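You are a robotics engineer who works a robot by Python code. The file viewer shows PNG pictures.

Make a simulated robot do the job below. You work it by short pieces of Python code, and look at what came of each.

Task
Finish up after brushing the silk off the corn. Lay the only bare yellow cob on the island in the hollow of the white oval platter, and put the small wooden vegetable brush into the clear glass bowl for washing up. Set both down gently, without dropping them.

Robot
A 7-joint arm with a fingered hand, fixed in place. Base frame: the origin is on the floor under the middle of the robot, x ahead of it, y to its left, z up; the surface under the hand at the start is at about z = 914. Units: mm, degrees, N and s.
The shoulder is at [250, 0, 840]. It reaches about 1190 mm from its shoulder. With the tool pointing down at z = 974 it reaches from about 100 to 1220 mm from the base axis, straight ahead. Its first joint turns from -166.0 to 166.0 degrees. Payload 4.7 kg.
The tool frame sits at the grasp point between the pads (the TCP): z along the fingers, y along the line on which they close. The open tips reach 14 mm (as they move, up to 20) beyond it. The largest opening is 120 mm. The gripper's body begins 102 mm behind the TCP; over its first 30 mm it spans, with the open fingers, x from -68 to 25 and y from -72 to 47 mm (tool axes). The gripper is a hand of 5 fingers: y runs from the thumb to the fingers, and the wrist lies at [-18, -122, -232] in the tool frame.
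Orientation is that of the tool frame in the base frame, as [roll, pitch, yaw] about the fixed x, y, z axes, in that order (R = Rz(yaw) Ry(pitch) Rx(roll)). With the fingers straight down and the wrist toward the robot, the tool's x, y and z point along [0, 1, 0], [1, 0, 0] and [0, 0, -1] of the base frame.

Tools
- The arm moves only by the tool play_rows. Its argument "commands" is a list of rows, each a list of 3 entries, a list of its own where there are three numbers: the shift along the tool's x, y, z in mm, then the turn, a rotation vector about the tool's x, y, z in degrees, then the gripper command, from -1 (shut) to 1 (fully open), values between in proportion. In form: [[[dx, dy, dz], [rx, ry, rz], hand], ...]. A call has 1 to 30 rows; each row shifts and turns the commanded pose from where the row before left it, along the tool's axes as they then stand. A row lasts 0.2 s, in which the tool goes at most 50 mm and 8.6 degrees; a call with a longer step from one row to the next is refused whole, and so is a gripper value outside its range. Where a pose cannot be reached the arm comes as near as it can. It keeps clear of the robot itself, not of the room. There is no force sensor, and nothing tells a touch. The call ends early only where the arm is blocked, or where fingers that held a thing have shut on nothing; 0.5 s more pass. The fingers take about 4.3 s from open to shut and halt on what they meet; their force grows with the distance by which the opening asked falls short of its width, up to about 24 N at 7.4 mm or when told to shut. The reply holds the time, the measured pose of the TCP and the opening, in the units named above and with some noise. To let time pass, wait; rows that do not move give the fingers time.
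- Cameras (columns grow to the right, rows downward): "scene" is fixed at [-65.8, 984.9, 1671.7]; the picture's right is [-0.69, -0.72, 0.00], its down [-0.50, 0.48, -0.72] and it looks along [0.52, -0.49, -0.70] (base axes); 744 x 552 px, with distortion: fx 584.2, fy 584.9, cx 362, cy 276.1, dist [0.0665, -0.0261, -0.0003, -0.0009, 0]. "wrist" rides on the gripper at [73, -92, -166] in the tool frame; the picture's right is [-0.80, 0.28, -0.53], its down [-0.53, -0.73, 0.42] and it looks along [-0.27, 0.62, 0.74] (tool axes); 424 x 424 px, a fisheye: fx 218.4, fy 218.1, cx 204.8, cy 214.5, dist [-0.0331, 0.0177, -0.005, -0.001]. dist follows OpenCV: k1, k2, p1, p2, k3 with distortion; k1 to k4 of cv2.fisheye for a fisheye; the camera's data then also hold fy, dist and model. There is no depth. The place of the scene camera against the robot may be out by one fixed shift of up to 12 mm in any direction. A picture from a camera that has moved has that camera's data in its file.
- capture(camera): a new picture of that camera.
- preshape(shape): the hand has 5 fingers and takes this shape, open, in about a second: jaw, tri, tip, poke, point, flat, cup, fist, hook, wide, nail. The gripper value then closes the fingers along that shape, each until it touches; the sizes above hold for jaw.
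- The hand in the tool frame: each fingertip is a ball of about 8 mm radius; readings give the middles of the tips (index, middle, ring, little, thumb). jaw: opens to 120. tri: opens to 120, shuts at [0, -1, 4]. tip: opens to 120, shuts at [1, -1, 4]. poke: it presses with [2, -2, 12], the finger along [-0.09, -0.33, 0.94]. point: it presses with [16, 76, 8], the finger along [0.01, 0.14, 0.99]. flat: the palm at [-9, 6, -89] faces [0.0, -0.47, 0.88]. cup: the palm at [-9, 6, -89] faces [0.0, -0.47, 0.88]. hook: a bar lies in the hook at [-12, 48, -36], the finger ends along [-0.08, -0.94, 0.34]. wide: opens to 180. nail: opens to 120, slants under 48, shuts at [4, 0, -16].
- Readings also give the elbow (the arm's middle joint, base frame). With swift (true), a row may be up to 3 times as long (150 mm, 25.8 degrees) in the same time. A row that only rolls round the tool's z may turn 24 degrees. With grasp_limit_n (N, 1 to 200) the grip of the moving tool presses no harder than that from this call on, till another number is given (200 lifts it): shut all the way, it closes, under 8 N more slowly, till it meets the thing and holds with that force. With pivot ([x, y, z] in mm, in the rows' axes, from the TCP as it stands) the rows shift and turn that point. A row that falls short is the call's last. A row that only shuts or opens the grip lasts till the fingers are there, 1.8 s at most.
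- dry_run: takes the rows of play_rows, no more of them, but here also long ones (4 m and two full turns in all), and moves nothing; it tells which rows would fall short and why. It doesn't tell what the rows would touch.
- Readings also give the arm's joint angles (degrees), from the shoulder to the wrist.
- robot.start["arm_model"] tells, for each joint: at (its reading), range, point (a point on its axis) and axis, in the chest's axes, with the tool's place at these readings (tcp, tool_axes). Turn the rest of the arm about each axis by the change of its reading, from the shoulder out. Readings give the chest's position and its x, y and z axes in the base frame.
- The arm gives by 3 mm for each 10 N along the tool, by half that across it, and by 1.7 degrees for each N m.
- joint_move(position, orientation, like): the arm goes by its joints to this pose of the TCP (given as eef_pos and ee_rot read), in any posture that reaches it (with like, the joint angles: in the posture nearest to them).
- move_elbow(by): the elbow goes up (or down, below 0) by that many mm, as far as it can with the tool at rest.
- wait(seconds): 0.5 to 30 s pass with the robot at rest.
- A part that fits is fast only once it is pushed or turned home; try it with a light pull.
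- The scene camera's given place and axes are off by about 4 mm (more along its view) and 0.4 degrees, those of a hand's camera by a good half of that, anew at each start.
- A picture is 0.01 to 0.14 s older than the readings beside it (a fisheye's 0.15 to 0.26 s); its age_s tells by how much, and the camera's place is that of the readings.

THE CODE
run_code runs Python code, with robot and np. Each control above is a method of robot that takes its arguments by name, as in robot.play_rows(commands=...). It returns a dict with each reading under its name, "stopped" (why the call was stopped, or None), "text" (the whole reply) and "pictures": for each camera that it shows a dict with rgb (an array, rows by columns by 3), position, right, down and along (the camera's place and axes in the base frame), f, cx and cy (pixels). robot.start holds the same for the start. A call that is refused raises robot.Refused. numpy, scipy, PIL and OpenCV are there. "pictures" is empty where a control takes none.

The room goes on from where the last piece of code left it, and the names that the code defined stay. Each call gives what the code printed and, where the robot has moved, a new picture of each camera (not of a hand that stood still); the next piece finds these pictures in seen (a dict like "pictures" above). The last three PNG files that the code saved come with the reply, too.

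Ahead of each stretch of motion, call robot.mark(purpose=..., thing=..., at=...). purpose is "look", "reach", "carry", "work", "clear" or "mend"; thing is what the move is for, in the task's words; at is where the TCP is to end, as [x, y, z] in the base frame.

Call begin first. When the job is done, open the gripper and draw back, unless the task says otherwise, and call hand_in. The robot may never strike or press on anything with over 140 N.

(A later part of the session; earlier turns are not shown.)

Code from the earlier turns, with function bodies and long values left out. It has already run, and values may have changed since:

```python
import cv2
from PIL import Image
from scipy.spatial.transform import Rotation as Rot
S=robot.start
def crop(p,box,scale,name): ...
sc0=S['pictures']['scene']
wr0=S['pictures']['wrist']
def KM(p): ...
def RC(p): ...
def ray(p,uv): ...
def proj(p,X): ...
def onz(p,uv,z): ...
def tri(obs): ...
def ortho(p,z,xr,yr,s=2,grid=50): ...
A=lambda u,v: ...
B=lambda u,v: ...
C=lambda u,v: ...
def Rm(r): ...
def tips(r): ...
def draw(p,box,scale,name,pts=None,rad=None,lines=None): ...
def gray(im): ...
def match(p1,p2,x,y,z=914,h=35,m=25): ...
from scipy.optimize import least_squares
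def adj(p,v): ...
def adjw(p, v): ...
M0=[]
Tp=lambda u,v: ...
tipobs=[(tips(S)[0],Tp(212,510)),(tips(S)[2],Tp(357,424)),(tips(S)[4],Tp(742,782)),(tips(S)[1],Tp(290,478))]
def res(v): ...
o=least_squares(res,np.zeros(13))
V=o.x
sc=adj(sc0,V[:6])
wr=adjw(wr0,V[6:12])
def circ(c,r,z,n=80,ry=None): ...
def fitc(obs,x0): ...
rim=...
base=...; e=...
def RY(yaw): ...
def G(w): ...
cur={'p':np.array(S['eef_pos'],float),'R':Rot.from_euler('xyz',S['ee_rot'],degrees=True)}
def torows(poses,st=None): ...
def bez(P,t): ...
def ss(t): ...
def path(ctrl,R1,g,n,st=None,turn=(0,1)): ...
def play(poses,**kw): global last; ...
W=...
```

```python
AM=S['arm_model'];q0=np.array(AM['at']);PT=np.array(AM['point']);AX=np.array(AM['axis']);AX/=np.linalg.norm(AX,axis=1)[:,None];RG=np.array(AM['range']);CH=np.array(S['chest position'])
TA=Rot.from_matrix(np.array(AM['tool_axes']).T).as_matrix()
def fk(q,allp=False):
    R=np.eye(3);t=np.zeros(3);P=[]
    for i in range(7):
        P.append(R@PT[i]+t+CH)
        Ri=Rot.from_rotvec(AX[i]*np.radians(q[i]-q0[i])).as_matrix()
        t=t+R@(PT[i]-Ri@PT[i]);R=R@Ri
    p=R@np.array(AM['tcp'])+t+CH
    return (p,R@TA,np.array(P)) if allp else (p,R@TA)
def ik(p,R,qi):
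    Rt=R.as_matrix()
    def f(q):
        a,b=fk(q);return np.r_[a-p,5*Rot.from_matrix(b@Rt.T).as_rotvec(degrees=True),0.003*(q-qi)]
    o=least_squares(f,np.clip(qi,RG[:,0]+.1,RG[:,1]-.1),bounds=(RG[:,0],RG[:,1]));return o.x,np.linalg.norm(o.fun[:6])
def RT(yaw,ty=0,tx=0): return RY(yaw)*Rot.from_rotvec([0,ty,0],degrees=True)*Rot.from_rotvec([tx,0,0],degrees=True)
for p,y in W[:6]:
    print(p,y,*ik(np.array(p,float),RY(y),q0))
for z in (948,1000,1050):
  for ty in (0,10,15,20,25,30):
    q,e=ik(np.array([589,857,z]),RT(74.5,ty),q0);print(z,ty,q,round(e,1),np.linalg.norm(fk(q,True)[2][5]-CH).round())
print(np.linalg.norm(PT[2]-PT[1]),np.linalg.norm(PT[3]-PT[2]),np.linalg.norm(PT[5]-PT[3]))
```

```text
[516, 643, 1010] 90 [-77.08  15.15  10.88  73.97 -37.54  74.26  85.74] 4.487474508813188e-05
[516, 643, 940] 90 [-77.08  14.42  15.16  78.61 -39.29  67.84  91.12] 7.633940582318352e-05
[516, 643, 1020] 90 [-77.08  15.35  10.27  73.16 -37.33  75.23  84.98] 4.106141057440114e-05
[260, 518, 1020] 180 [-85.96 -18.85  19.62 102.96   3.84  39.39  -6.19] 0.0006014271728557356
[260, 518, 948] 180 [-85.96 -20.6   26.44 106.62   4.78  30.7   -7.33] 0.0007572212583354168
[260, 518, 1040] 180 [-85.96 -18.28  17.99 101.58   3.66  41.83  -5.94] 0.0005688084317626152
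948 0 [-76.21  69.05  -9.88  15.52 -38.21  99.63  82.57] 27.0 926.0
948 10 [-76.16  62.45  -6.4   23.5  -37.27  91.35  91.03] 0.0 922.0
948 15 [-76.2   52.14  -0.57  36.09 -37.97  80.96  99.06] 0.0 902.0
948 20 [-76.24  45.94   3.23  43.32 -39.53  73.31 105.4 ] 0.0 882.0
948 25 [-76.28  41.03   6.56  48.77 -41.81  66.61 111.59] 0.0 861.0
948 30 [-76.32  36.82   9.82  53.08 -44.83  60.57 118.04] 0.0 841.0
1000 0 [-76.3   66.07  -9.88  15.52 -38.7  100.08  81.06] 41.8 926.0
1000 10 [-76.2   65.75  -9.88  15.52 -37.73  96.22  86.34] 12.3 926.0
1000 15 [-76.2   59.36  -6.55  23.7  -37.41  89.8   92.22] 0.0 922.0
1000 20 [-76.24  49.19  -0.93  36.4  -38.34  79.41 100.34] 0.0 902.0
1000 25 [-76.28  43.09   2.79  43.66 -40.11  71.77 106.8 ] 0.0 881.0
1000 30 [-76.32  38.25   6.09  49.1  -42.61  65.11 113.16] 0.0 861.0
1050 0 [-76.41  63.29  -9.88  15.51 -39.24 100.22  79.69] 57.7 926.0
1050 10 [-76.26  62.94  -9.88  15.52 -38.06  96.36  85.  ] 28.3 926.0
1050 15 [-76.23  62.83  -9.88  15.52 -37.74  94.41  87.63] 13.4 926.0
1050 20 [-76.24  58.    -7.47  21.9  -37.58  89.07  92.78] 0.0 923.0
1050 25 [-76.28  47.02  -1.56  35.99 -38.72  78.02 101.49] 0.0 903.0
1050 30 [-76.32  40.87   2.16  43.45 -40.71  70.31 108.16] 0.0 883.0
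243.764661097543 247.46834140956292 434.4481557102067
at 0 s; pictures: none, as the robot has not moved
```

```python
robot.mark(purpose="reach",thing="bare yellow cob",at=[516,643,941])
r=play(path([(480,590,1200),(516,643,1120),(516,643,1005)],RY(90),G(74),11))
print(tips(r))
```

```text
time_s: 2.6
eef_pos: [514.2, 645.3, 1003.6]
ee_rot: [179.9, 0.1, 90.1]
grip_width: 73.1
shape: jaw
fingertips: [[6.9, 45.4, 4.9], [-12.8, 46.2, 5.0], [-32.6, 46.0, -0.3], [-50.9, 48.9, -14.8], [0.1, -45.5, 4.3]]
joint angles: [-77.3, 14.8, 12.1, 73.8, -37.7, 73.9, 86.3]
elbow: [296.6, 205.1, 1269.9]
joints allow a turn about the tool's z of: [60.0, -190.0]
chest position: [250.0, -0.5, 839.6]
chest axes: [[1.0, 0.0, -0.0001], [0.0, 1.0, -0.0002], [0.0001, 0.0002, 1.0]]
stopped None aim [ 516.  643. 1005.]
[[ 559.6   652.27  998.77]
 [ 560.43  632.57  998.7 ]
 [ 560.26  612.78 1004.04]
 [ 563.16  594.51 1018.57]
 [ 468.71  645.31  999.22]]
at 3 s; pictures: scene, wrist
```

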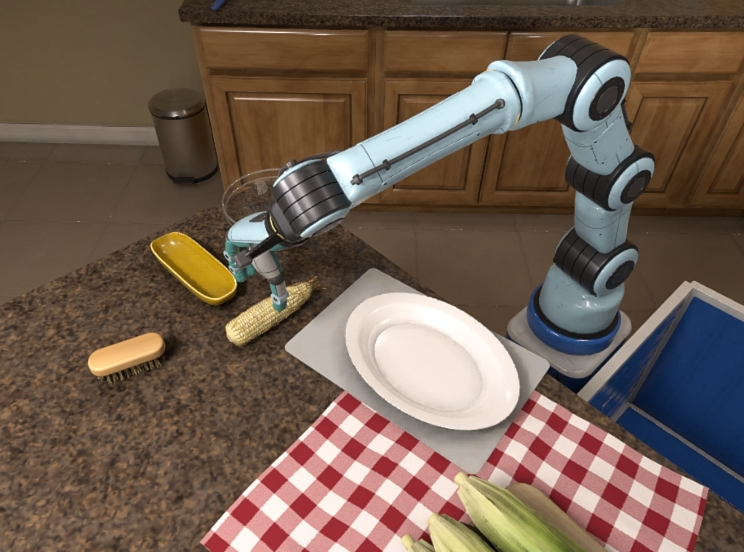

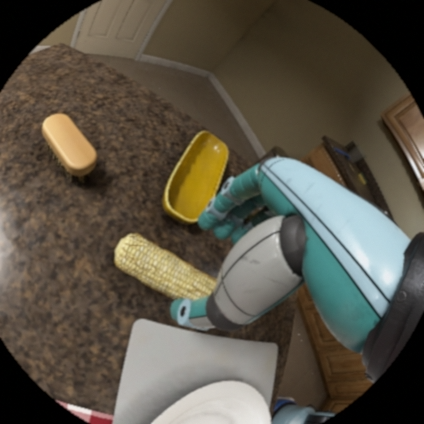

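```python
r1=r;wr1=seen['wrist'];sc1=seen['scene']
print(wr1['position'],np.array(r['eef_pos'])+Rm(r)@Rm(S).T@(wr0['position']-S['eef_pos']))
w1=adjw(wr1,V[6:12]);s1=adj(sc1,V[:6])
for x,y in [(400,720),(450,780),(700,780),(780,800),(500,800),(700,900),(380,700),(450,720),(660,780),(520,870),(540,760)]:
    print(x,y,np.round(match(sc,w1,x,y,h=25),2),np.round(match(wr,w1,x,y,h=25),2))
Image.fromarray(np.hstack([ortho(sc,938,(440,660),(500,740),3,20),ortho(w1,938,(440,660),(500,740),3,20)])).save('a.png')
Image.fromarray(np.hstack([ortho(sc,954,(510,670),(770,940),4,20),ortho(w1,954,(510,670),(770,940),4,20)])).save('b.png')
draw(s1,(200,190,340,350),6,'c.png',tips(r),8)
```

```text
[ 422.9  719.1 1167.7] [ 422.6  720.2 1166.7]
400 720 [1.05 0.03 0.99] [1.01 0.28 0.94]
450 780 [1.74 0.87 0.97] [1.65 1.3  0.97]
700 780 [5.46 0.87 0.98] [5.4  1.77 0.95]
780 800 [6.39 0.77 0.94] [6.27 2.03 0.95]
500 800 [2.24 1.1  0.97] [2.25 1.49 0.97]
700 900 [5.1  2.5  0.97] [5.19 2.91 0.94]
380 700 [ 0.88 -0.39  0.98] [0.85 0.1  0.92]
450 720 [2.09 0.05 0.99] [1.76 0.39 0.97]
660 780 [4.95 0.76 0.8 ] [4.7  1.65 0.95]
520 870 [2.72 2.15 0.86] [1.94 2.74 0.88]
540 760 [3.13 0.57 0.98] [2.95 1.83 0.87]
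at 3 s; pictures: a.png, b.png, c.png
```

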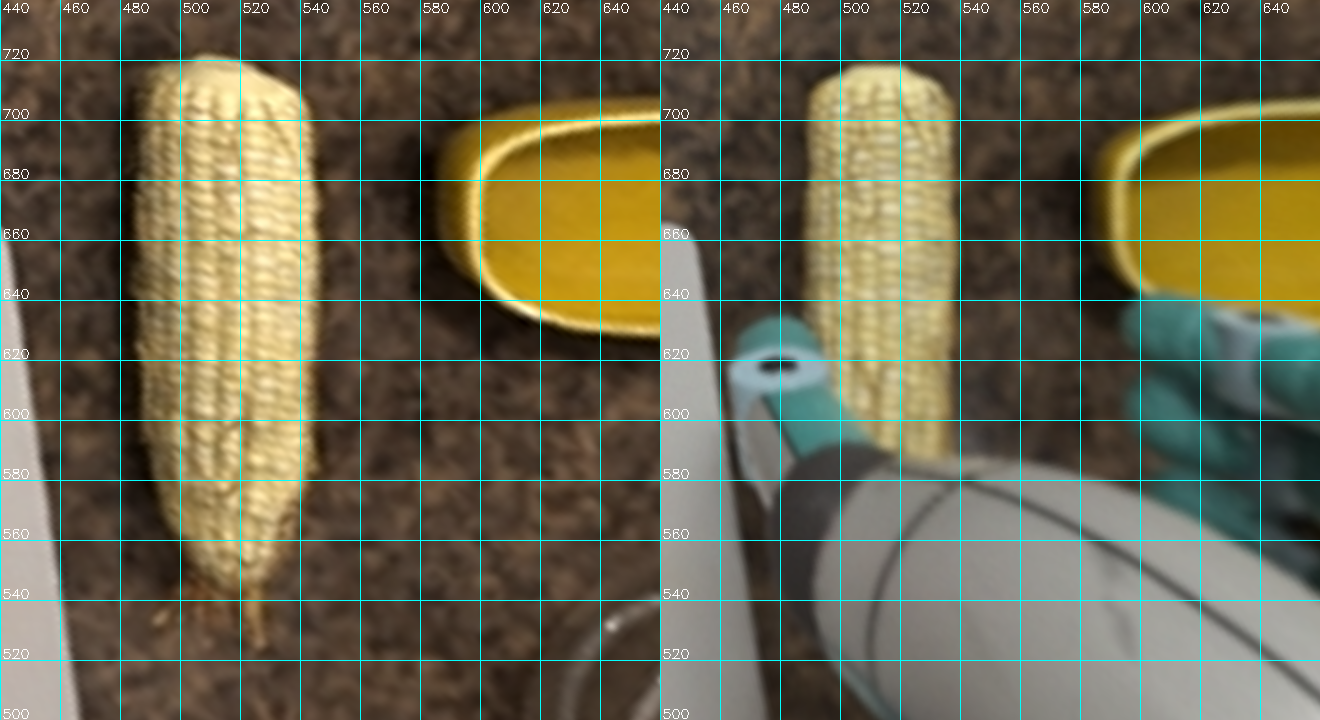

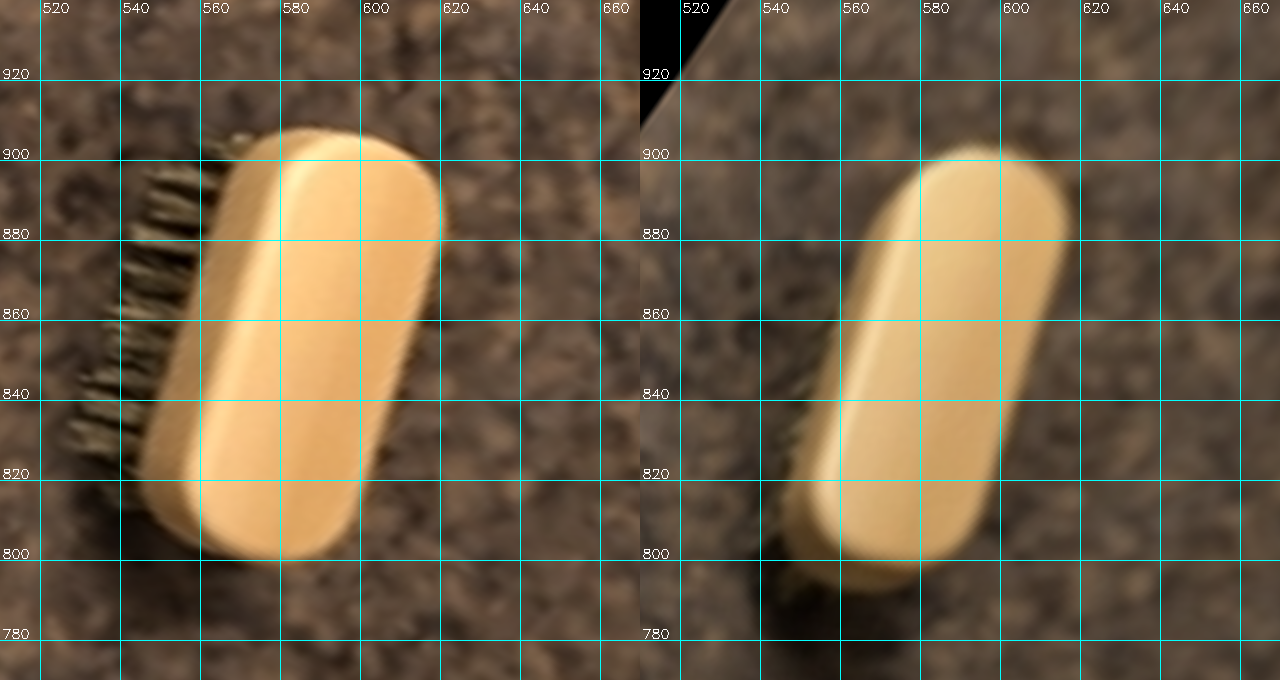

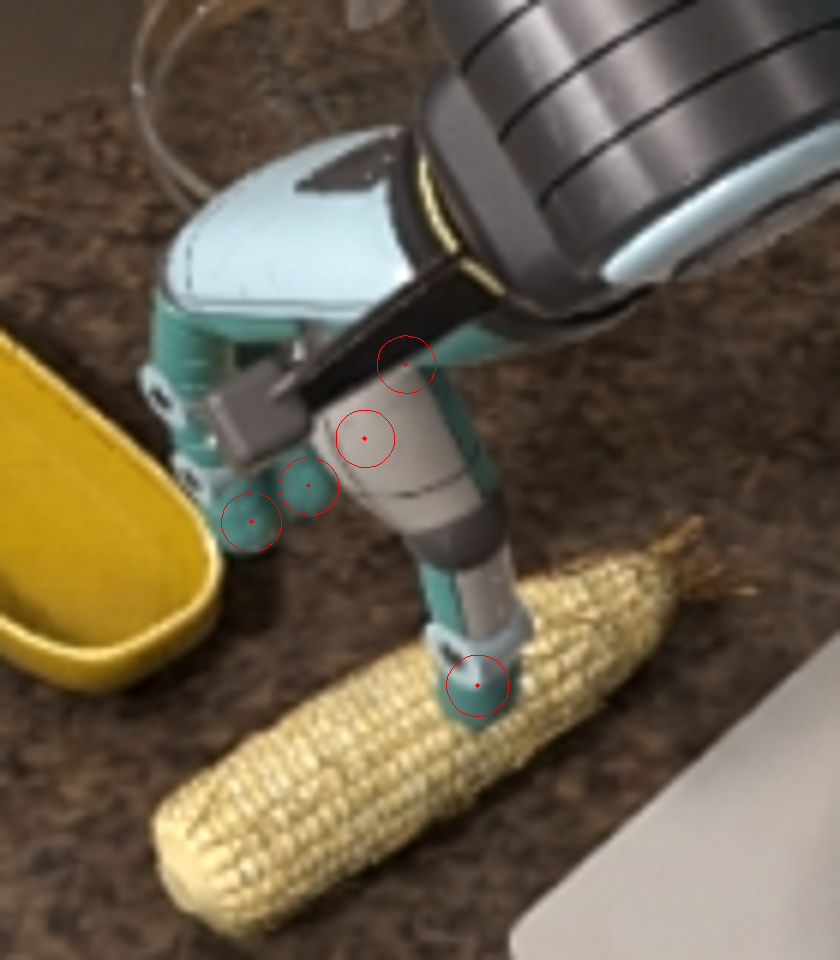

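```python
for i in range(3):
    c=robot.capture(camera='wrist');p=c['pictures']['wrist'];print(c.get('eef_pos'),c.get('ee_rot'),c.get('time_s'),p['position'],p['along'])
    w=adjw(p,V[6:12])
    print([np.round(match(sc,w,x,y,h=25),2) for x,y in [(400,720),(780,800),(700,900)]])
wr1=p
print(fk(np.array(r1['joint angles']))[0], fk(np.array(S['joint angles']))[0])
def matches(pa,pb,pts,h=25,th=0.85):
    out=[]
    for x,y in pts:
        dx,dy,s=match(pa,pb,x,y,h=h,m=14)
        if s>th and abs(dx)<12 and abs(dy)<12: out.append((proj(pa,[x+dx,y+dy,914])[0],proj(pb,[x,y,914])[0]))
    return np.array(out)
PTS=[(400,720),(450,780),(700,780),(780,800),(500,800),(700,900),(380,700),(450,720),(660,780),(520,870),(540,760),(400,800),(800,900),(700,980),(780,980),(600,750),(810,760)]
w1=adjw(wr1,V[6:12])
M1=matches(sc,w1,PTS);M01=matches(wr,w1,PTS);M0=np.array(M0);print(len(M1),len(M01))
T1=lambda u,v:(200+(u+.5)/6-.5,190+(v+.5)/6-.5)
tipobs2=tipobs+[(tips(r1)[0],T1(248,523)),(tips(r1)[1],T1(308,488)),(tips(r1)[4],T1(476,690))]
def res2(v):
    s=adj(sc0,v[:6]);w=adj(adjw(wr0,v[6:12]),np.r_[v[13:16],0,0,0]);w1=adj(adjw(wr1,v[6:12]),np.r_[v[16:19],0,0,0]);r=[];z=914+v[12]
    for (pa,pb,M) in((s,w,M0),(s,w1,M1),(w,w1,M01)):
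        r+=list(((onz(pa,M[:,0],z)-onz(pb,M[:,1],z))[:,:2]/0.5).ravel())
    for X,uv in tipobs2: r+=list((proj(s,X)[0]-uv)/1.2)
    r+=list(v[:3]/7)+list(v[3:6]/0.3)+list(v[6:9]/2)+list(v[9:12]/0.2)+[v[12]/2.5]+list(v[13:19]/0.7)
    return np.array(r)
o=least_squares(res2,np.zeros(19),loss='soft_l1');V2=o.x;print(V2,np.abs(o.fun).max(),np.sqrt(np.diag(np.linalg.inv(o.jac.T@o.jac))))
```

```text
None None None [ 422.9  719.1 1167.7] [ 0.62 -0.27 -0.74]
[array([1.03, 0.05, 0.99]), array([6.4 , 0.74, 0.94]), array([5.14, 2.5 , 0.97])]
None None None [ 422.9  719.1 1167.7] [ 0.62 -0.27 -0.74]
[array([1.06, 0.04, 0.99]), array([6.44, 0.76, 0.94]), array([5.08, 2.49, 0.97])]
None None None [ 422.9  719.1 1167.7] [ 0.62 -0.27 -0.74]
[array([1.05, 0.04, 0.99]), array([6.46, 0.77, 0.94]), array([5.1 , 2.48, 0.97])]
[ 513.91  644.35 1002.85] [ 406.74  475.91 1219.34]
13 15
[-3.76 -1.53  1.03  0.01  0.44 -0.05  2.54 -1.48  0.3  -0.    0.09 -0.11
 -0.03 -0.24 -0.22 -0.83  0.51  0.12  2.42] 3.459005260228068 [2.4  2.48 2.29 0.1  0.11 0.16 1.37 1.12 1.69 0.1  0.12 0.14 1.82 0.64
 0.63 1.23 0.72 0.6  1.44]
at 3 s; pictures: none, as the robot has not moved
```

```python
def fs(p,k): q=dict(p);q['f']=p['f']*(1+k/100);q['fy']=p['fy']*(1+k/100);return q
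def mk(sz,sf,sp,sr):
    def res3(v):
        s=fs(adj(sc0,v[:6]),v[20]);w=fs(adj(adjw(wr0,v[6:12]),np.r_[v[13:16],v[21:24]]),v[19]);w1=fs(adj(adjw(wr1,v[6:12]),np.r_[v[16:19],v[24:27]]),v[19]);r=[];z=914+v[12]
        for (pa,pb,M) in((s,w,M0),(s,w1,M1),(w,w1,M01)):
            r+=list(((onz(pa,M[:,0],z)-onz(pb,M[:,1],z))[:,:2]/0.3).ravel())
        for X,uv in tipobs2: r+=list((proj(s,X)[0]-uv)/1.2)
        r+=list(v[:3]/7)+list(v[3:6]/0.3)+list(v[6:9]/np.array([2,2,3.5]))+list(v[9:12]/0.2)+[v[12]/sz]+list(v[13:19]/sp)+list(v[19:21]/sf)+list(v[21:27]/sr)
        return np.array(r)
    return res3
for a in [(20,.01,.5,.05),(1,1,.5,.05),(1,.01,3,.05),(1,.01,.5,.3),(2,.3,.7,.1)]:
    o=least_squares(mk(*a),np.zeros(27),loss='soft_l1');print(a,round(o.cost,1),o.x)
```

```text
(20, 0.01, 0.5, 0.05) 23.1 [-2.98 -1.85  1.36  0.05  0.47 -0.08  2.51 -1.42  0.69 -0.    0.07 -0.07
  0.25 -0.17 -0.33 -0.77  0.28  0.26  2.7  -0.   -0.    0.03  0.02 -0.01
 -0.03 -0.03  0.01]
(1, 1, 0.5, 0.05) 21.7 [ 0.01 -4.24 -3.65 -0.03  0.47 -0.08  2.19 -1.59 -0.11  0.01  0.15 -0.14
 -0.03 -0.24 -0.31 -0.69  0.37  0.26  2.19 -0.07 -0.88  0.02  0.03 -0.01
 -0.03 -0.03  0.02]
(1, 0.01, 3, 0.05) 16.2 [-1.73 -3.42  1.73  0.15  0.51 -0.09  1.52 -0.6   1.14  0.02  0.01  0.
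  0.14  0.87 -1.36 -0.96  1.53 -0.49  3.6  -0.   -0.    0.05  0.   -0.02
 -0.05 -0.    0.02]
(1, 0.01, 0.5, 0.3) 22.1 [-2.7  -1.39  1.29  0.03  0.48 -0.11  2.64 -1.58  0.82 -0.01  0.04 -0.03
  0.03 -0.1  -0.45 -0.75  0.2   0.36  2.47  0.   -0.   -0.01  0.04 -0.01
 -0.1  -0.05  0.01]
(2, 0.3, 0.7, 0.1) 19.8 [-1.62 -2.96  0.29  0.07  0.49 -0.1   2.44 -1.31  0.72  0.01  0.05 -0.04
  0.22 -0.16 -0.51 -0.86  0.37  0.36  2.82  0.01 -0.24  0.04  0.02 -0.01
 -0.06 -0.03  0.02]
at 3 s; pictures: none, as the robot has not moved
```

```python
cur['p']=np.array([514.3,644.7,1003.6]);cur['R']=RY(90)
robot.mark(purpose="reach",thing="bare yellow cob",at=[514,643,937])
P=path([(514,643,937)],RY(90),G(74),6)
P+=[(P[-1][0],P[-1][1],-1)]
r=play(P,grasp_limit_n=16)
print(tips(r));rg=r
```

```text
time_s: 6.4
eef_pos: [515.9, 641.6, 940.9]
ee_rot: [179.9, 0.1, 90.1]
grip_width: 36.7
shape: jaw
fingertips: [[6.6, 26.6, 4.2], [-13.7, 27.3, 5.0], [-32.7, 24.1, 0.3], [-49.7, 23.3, -14.4], [1.1, -29.4, 2.9]]
joint angles: [-77.1, 13.8, 16.0, 78.5, -39.3, 67.8, 91.2]
elbow: [297.8, 210.6, 1266.9]
joints allow a turn about the tool's z of: [70.0, -200.0]
chest position: [250.0, -0.5, 839.6]
chest axes: [[1.0, 0.0, -0.0001], [0.0, 1.0, -0.0002], [0.0001, 0.0002, 1.0]]
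stopped None aim [514. 643. 937.]
[[542.5  648.24 936.73]
 [543.23 627.94 935.97]
 [540.06 608.94 940.7 ]
 [539.26 591.97 955.43]
 [486.5  642.64 937.95]]
at 6 s; pictures: scene, wrist
```

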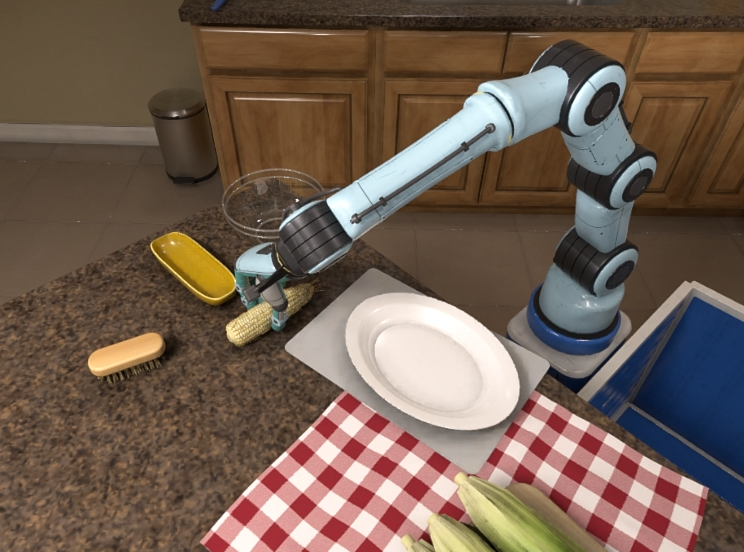

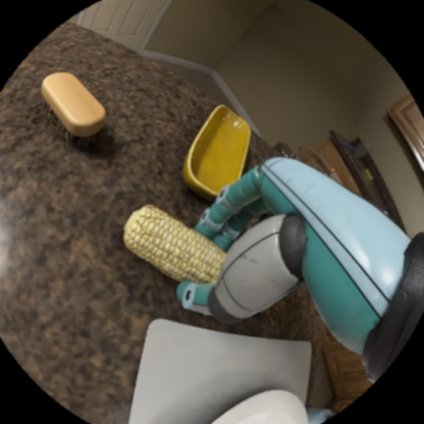

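```python
wr2=seen['wrist'];sc2=seen['scene']
o=least_squares(mk(1.5,.1,2,.1),np.zeros(27),loss='soft_l1');V3=o.x;print(V3)
SC=lambda p:adj(p,V3[:6]);WR=lambda p:adjw(p,V3[6:12])
sc=SC(sc0)
def regw(p,pts=PTS,h=25,th=0.85):
    w=WR(p);M=matches(sc,w,pts,h,th)
    def f(v):
        return np.r_[((onz(sc,M[:,0],914)-onz(adj(w,v),M[:,1],914))[:,:2]/0.4).ravel(),v[:3]/3,v[3:]/0.15]
    o=least_squares(f,np.zeros(6),loss='soft_l1');print('reg',len(M),o.x,np.abs(o.fun).max());return adj(w,o.x)
w0=regw(wr0);w1=regw(wr1);w2=regw(wr2)
print(wr2['position'],np.array(rg['eef_pos'])+Rm(rg)@np.array([73,-92,-166]),fk(np.array(rg['joint angles']))[0])
draw(SC(sc2),(210,230,340,360),8,'a.png',tips(rg),8)
draw(w2,(110,160,290,340),6,'b.png',tips(rg),8)
Image.fromarray(np.hstack([ortho(p,937,(470,570),(520,740),3,10) for p in(sc,SC(sc2),w0,w1,w2)])).save('c.png')
```

```text
[-1.78 -3.41  1.92  0.16  0.52 -0.09  2.01 -0.81  1.27  0.02  0.    0.01
  0.31  0.33 -1.   -1.1   0.95  0.05  3.55  0.   -0.02  0.07  0.   -0.02
 -0.06 -0.01  0.02]
reg 10 [ 0.76 -0.85 -0.35  0.01  0.07 -0.05] 1.480395090251534
reg 13 [ 1.16 -0.05  3.38 -0.08  0.    0.01] 1.127862892049881
reg 10 [ 2.07  1.27 -4.15  0.03 -0.01 -0.02] 1.3845965533643951
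[ 423.1  714.5 1106.1] [ 423.48  714.73 1106.61] [515.25 640.94 939.19]
at 6 s; pictures: a.png, b.png, c.png
```

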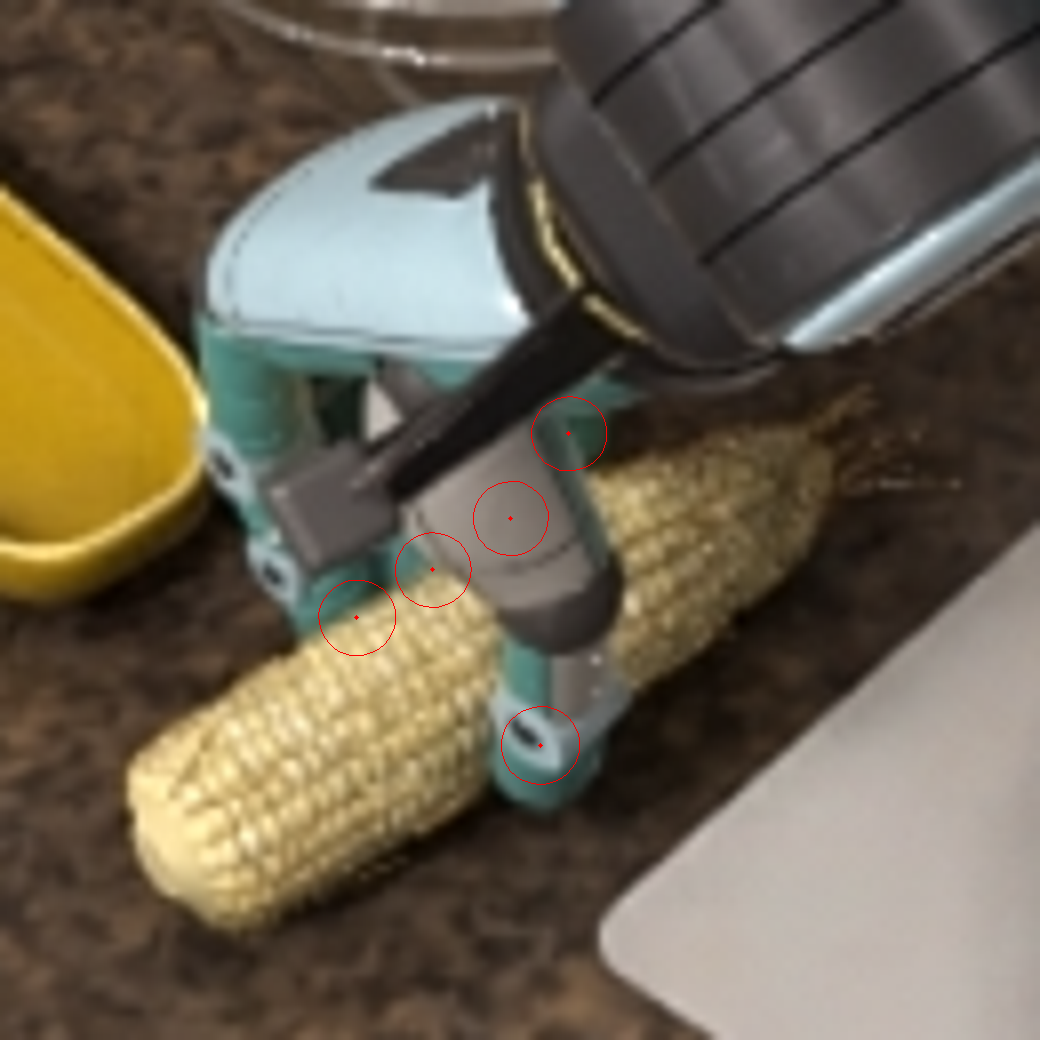

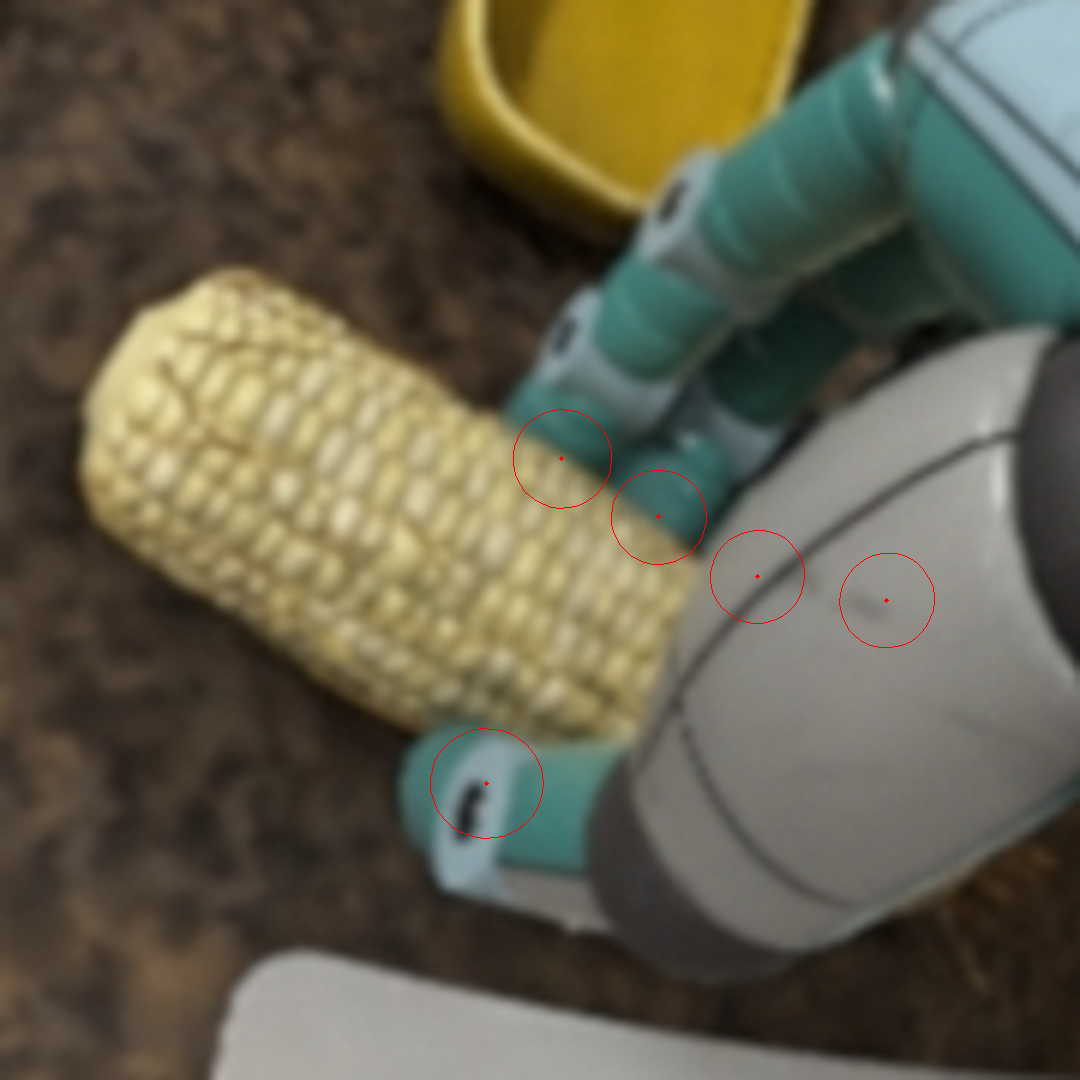

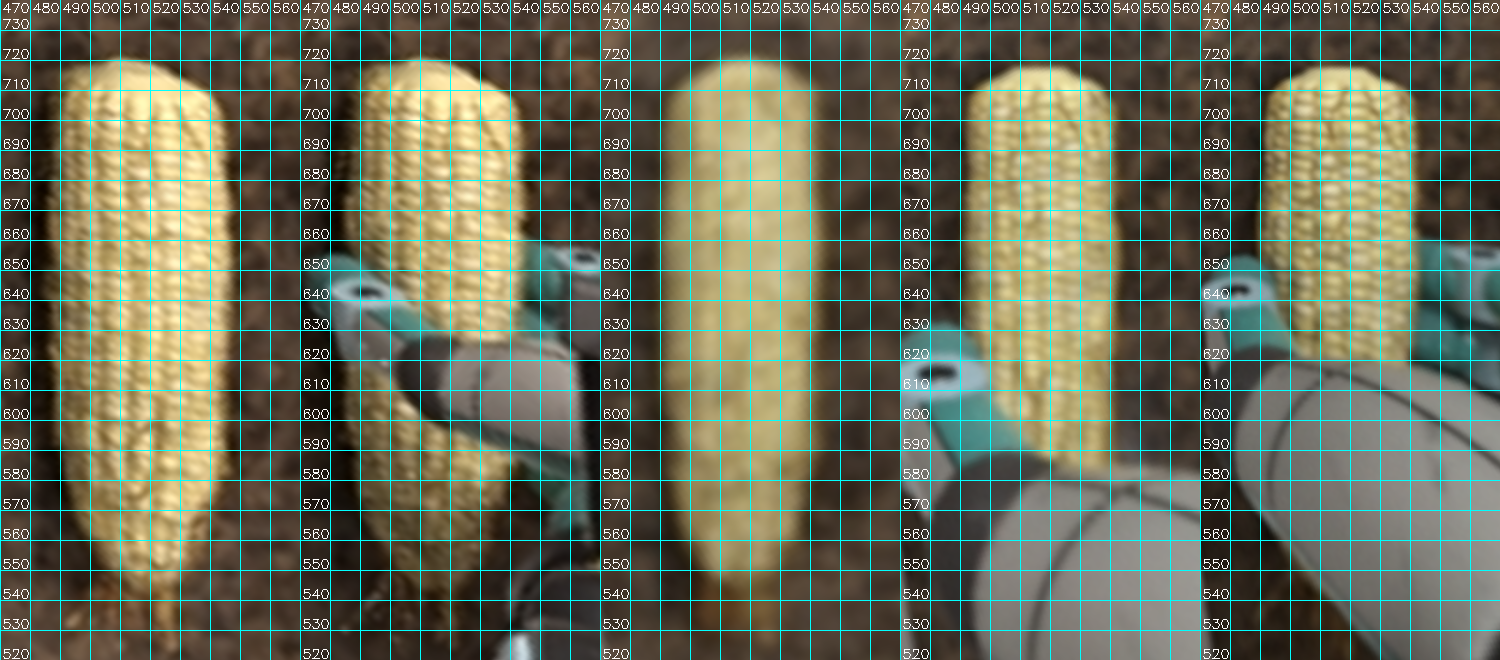

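```python
cur['p']=np.array([515.7,641.5,937.5])
robot.mark(purpose="carry",thing="bare yellow cob",at=[259,518,945])
P=path([(516,641.5,1030),(470,620,1030),(259,518,1050),(259,518,980)],RY(180),-1,22,turn=(0.14,0.95))
rows=torows(P);print(max(np.linalg.norm(a[0]) for a in rows),max(np.linalg.norm(a[1]) for a in rows))
r=play(P)
```

```text
24.14063514077457 7.545
time_s: 11.1
eef_pos: [258.8, 518.8, 980.8]
ee_rot: [179.8, -0.4, 179.7]
grip_width: 35.5
shape: jaw
fingertips: [[7.2, 26.2, 5.8], [-14.0, 27.0, 4.2], [-32.7, 24.1, 0.3], [-51.0, 23.0, -15.2], [-1.2, -30.1, 4.1]]
joint angles: [-86.0, -16.8, 17.5, 108.8, 4.6, 33.5, -6.6]
elbow: [249.1, -25.8, 1316.6]
joints allow a turn about the tool's z of: [170.0, -170.0]
chest position: [250.0, -0.6, 839.6]
chest axes: [[1.0, 0.0, -0.0001], [0.0, 1.0, -0.0001], [0.0001, 0.0001, 1.0]]
stopped None aim [259. 518. 980.]
at 11 s; pictures: scene, wrist
```

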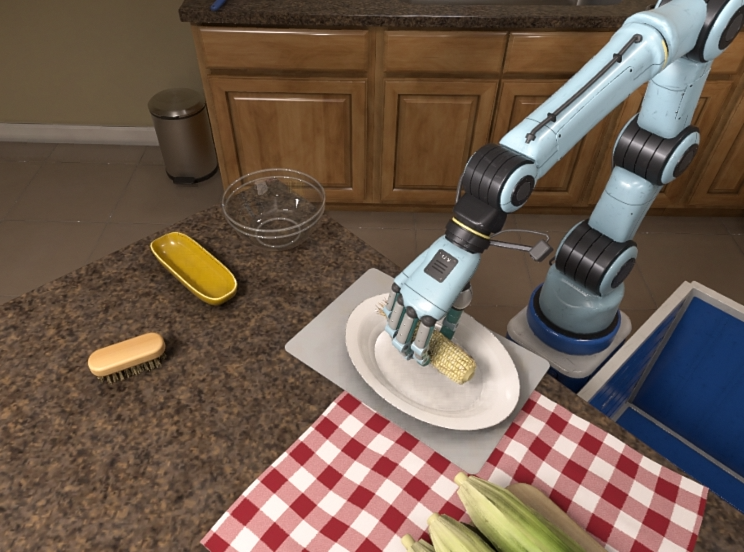

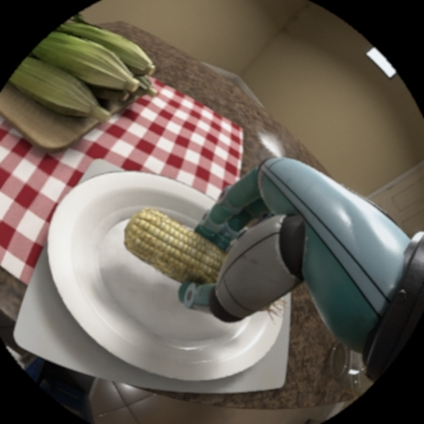

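```python
r3=r;wr3=seen['wrist'];sc3=seen['scene']
w3=regw(wr3,[(160,680),(220,690),(280,700),(200,750),(260,770),(40,470),(80,480),(60,520),(20,500),(-20,470),(150,740),(310,690)],25,0.85)
print(w3['position'],cur['p']+cur['R'].apply([73,-92,-166]))
def en(im): return np.clip((im.astype(float)-np.percentile(im,25))*255/(np.percentile(im,99)-np.percentile(im,25)),0,255).astype(np.uint8)
for z,n in((921,'a.png'),(944,'b.png')):
    ims=[en(ortho(p,z,(100,440),(390,650),2,0)) for p in(sc,w0,w3)]
    g=[cv2.cvtColor(i,cv2.COLOR_RGB2GRAY).astype(np.float32) for i in ims];g=[np.clip(128+5*(cv2.GaussianBlur(a,(0,0),1.5)-cv2.GaussianBlur(a,(0,0),6)),0,255).astype(np.uint8) for a in g]
    Image.fromarray(np.vstack([np.hstack(ims[:2]),np.hstack([ims[2],np.dstack(g)])])).save(n)
crop(sc3,(330,230,530,440),5,'c.png')
```

```text
reg 7 [ 1.22  2.   -0.67  0.05 -0.01 -0.01] 1.8138146822685641
[ 189.65  430.13 1145.59] [ 186.  426. 1146.]
at 11 s; pictures: a.png, b.png, c.png
```

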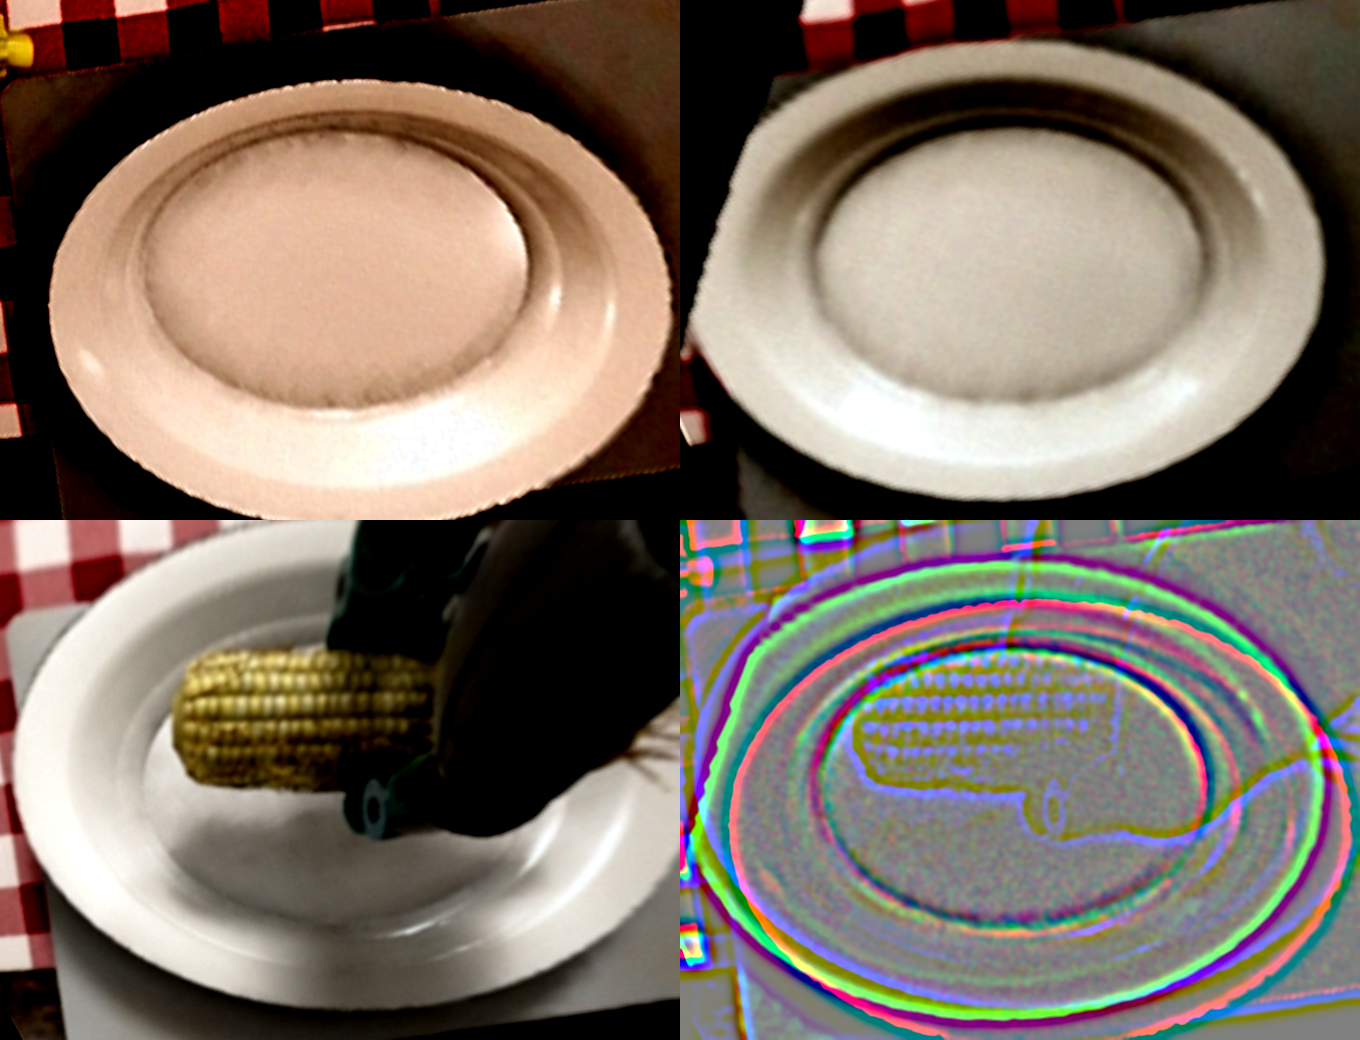

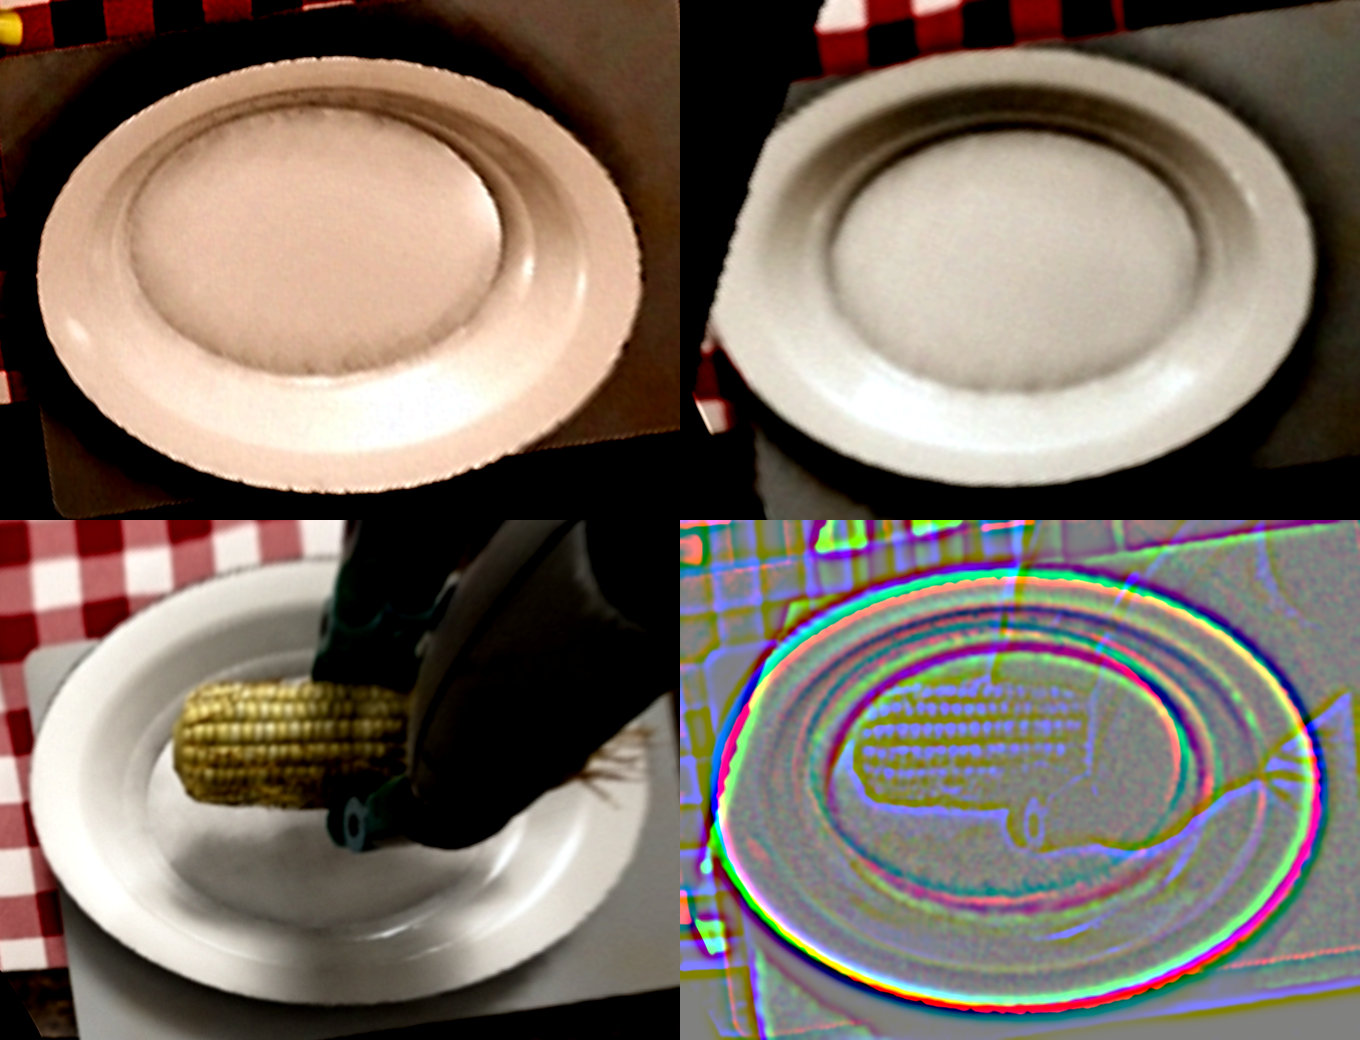

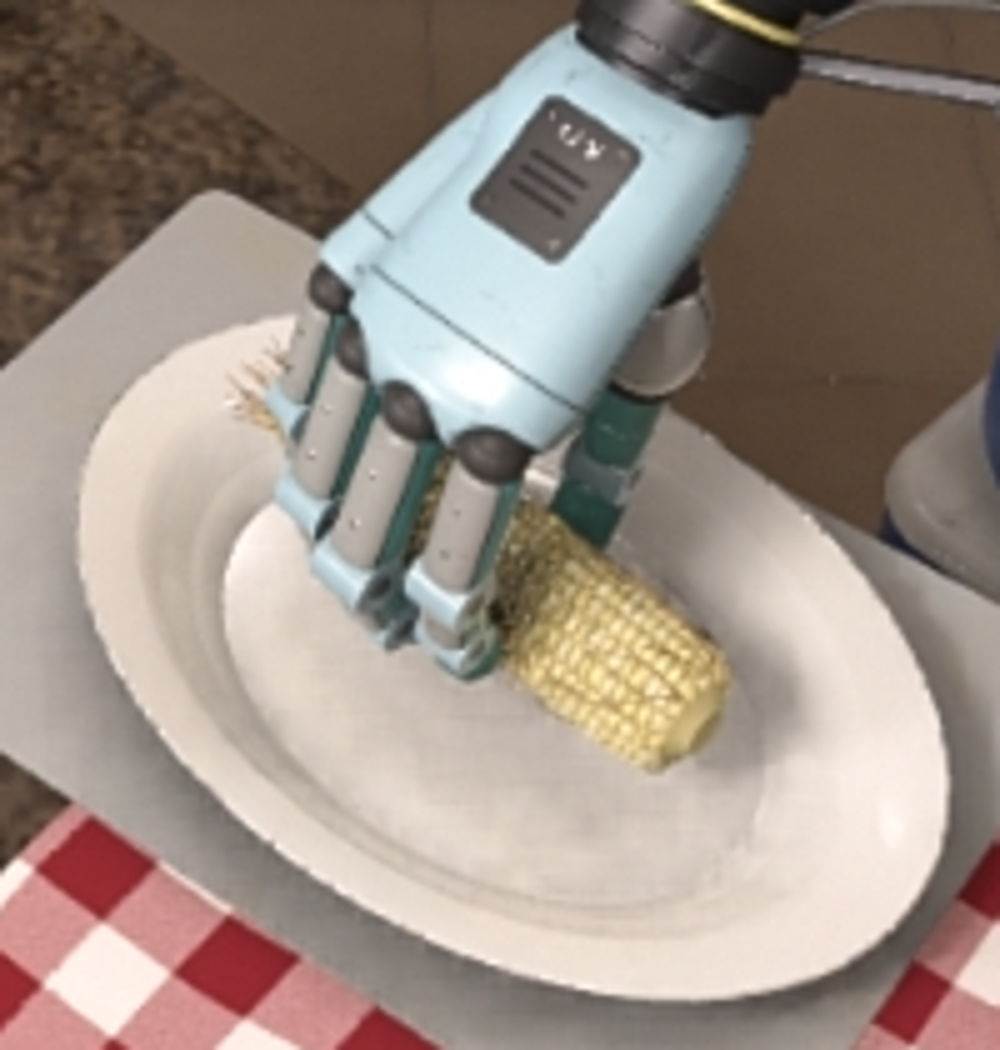

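```python
robot.mark(purpose="carry",thing="bare yellow cob",at=[259,517,945])
P=[(np.array([259,517.5 if z>965 else 517,z],float),RY(180),-1) for z in(976,968,960,953.5,949.5,946.8,944.8)]
r=play(P);r4=r
wr4=robot.capture(camera='wrist')['pictures']['wrist'];sc4=robot.capture(camera='scene')['pictures']['scene']
CP=[(160,680),(220,690),(280,700),(200,750),(260,770),(40,470),(80,480),(60,520),(20,500),(-20,470),(150,740),(310,690)]
w4=regw(wr4,CP);print(w4['position'])
def shift(a,b,box):
    ga=cv2.cvtColor(a['rgb'],cv2.COLOR_RGB2GRAY).astype(np.float32);gb=cv2.cvtColor(b['rgb'],cv2.COLOR_RGB2GRAY).astype(np.float32)
    x0,y0,x1,y1=box;m=5
    up=lambda g:cv2.resize(g,None,fx=8,fy=8,interpolation=cv2.INTER_CUBIC)
    rr=cv2.matchTemplate(up(gb[y0-m:y1+m,x0-m:x1+m]),up(ga[y0:y1,x0:x1]),cv2.TM_CCOEFF_NORMED);_,mx,_,l=cv2.minMaxLoc(rr)
    return l[0]/8-m,l[1]/8-m,round(mx,2)
for box in[(132,218,160,246),(185,245,212,272)]:
    print(shift(wr2,wr3,box),shift(wr3,wr4,box))
crop(sc4,(330,260,530,440),5,'c.png')
Image.fromarray(np.hstack([cv2.resize(p['rgb'][170:340,90:300],None,fx=3.5,fy=3.5,interpolation=cv2.INTER_CUBIC) for p in(wr3,wr4)])).save('a.png')
```

```text
time_s: 12.8
eef_pos: [258.1, 519.3, 950.3]
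ee_rot: [179.8, -0.4, 179.7]
grip_width: 37.0
shape: jaw
fingertips: [[7.2, 26.2, 5.8], [-12.9, 27.2, 5.2], [-32.7, 24.1, 0.3], [-51.0, 23.0, -15.2], [-1.4, -28.9, 3.4]]
joint angles: [-86.2, -17.0, 19.4, 111.0, 4.9, 29.4, -6.9]
elbow: [249.1, -21.7, 1315.1]
joints allow a turn about the tool's z of: [0.0, 0.0]
chest position: [249.9, -0.7, 839.6]
chest axes: [[1.0, 0.0, 0.0], [0.0, 1.0, 0.0001], [0.0, -0.0001, 1.0]]
stopped None aim [259.  517.  944.8]
reg 7 [-0.4   1.88 -2.96  0.01  0.03  0.05] 0.9879707829610614
[ 186.74  428.51 1112.5 ]
(0.75, 2.5, 0.58) (0.75, -1.5, 0.96)
(1.0, 1.375, 0.67) (0.75, -1.125, 0.82)
at 13 s; pictures: scene, wrist, c.png, a.png
```

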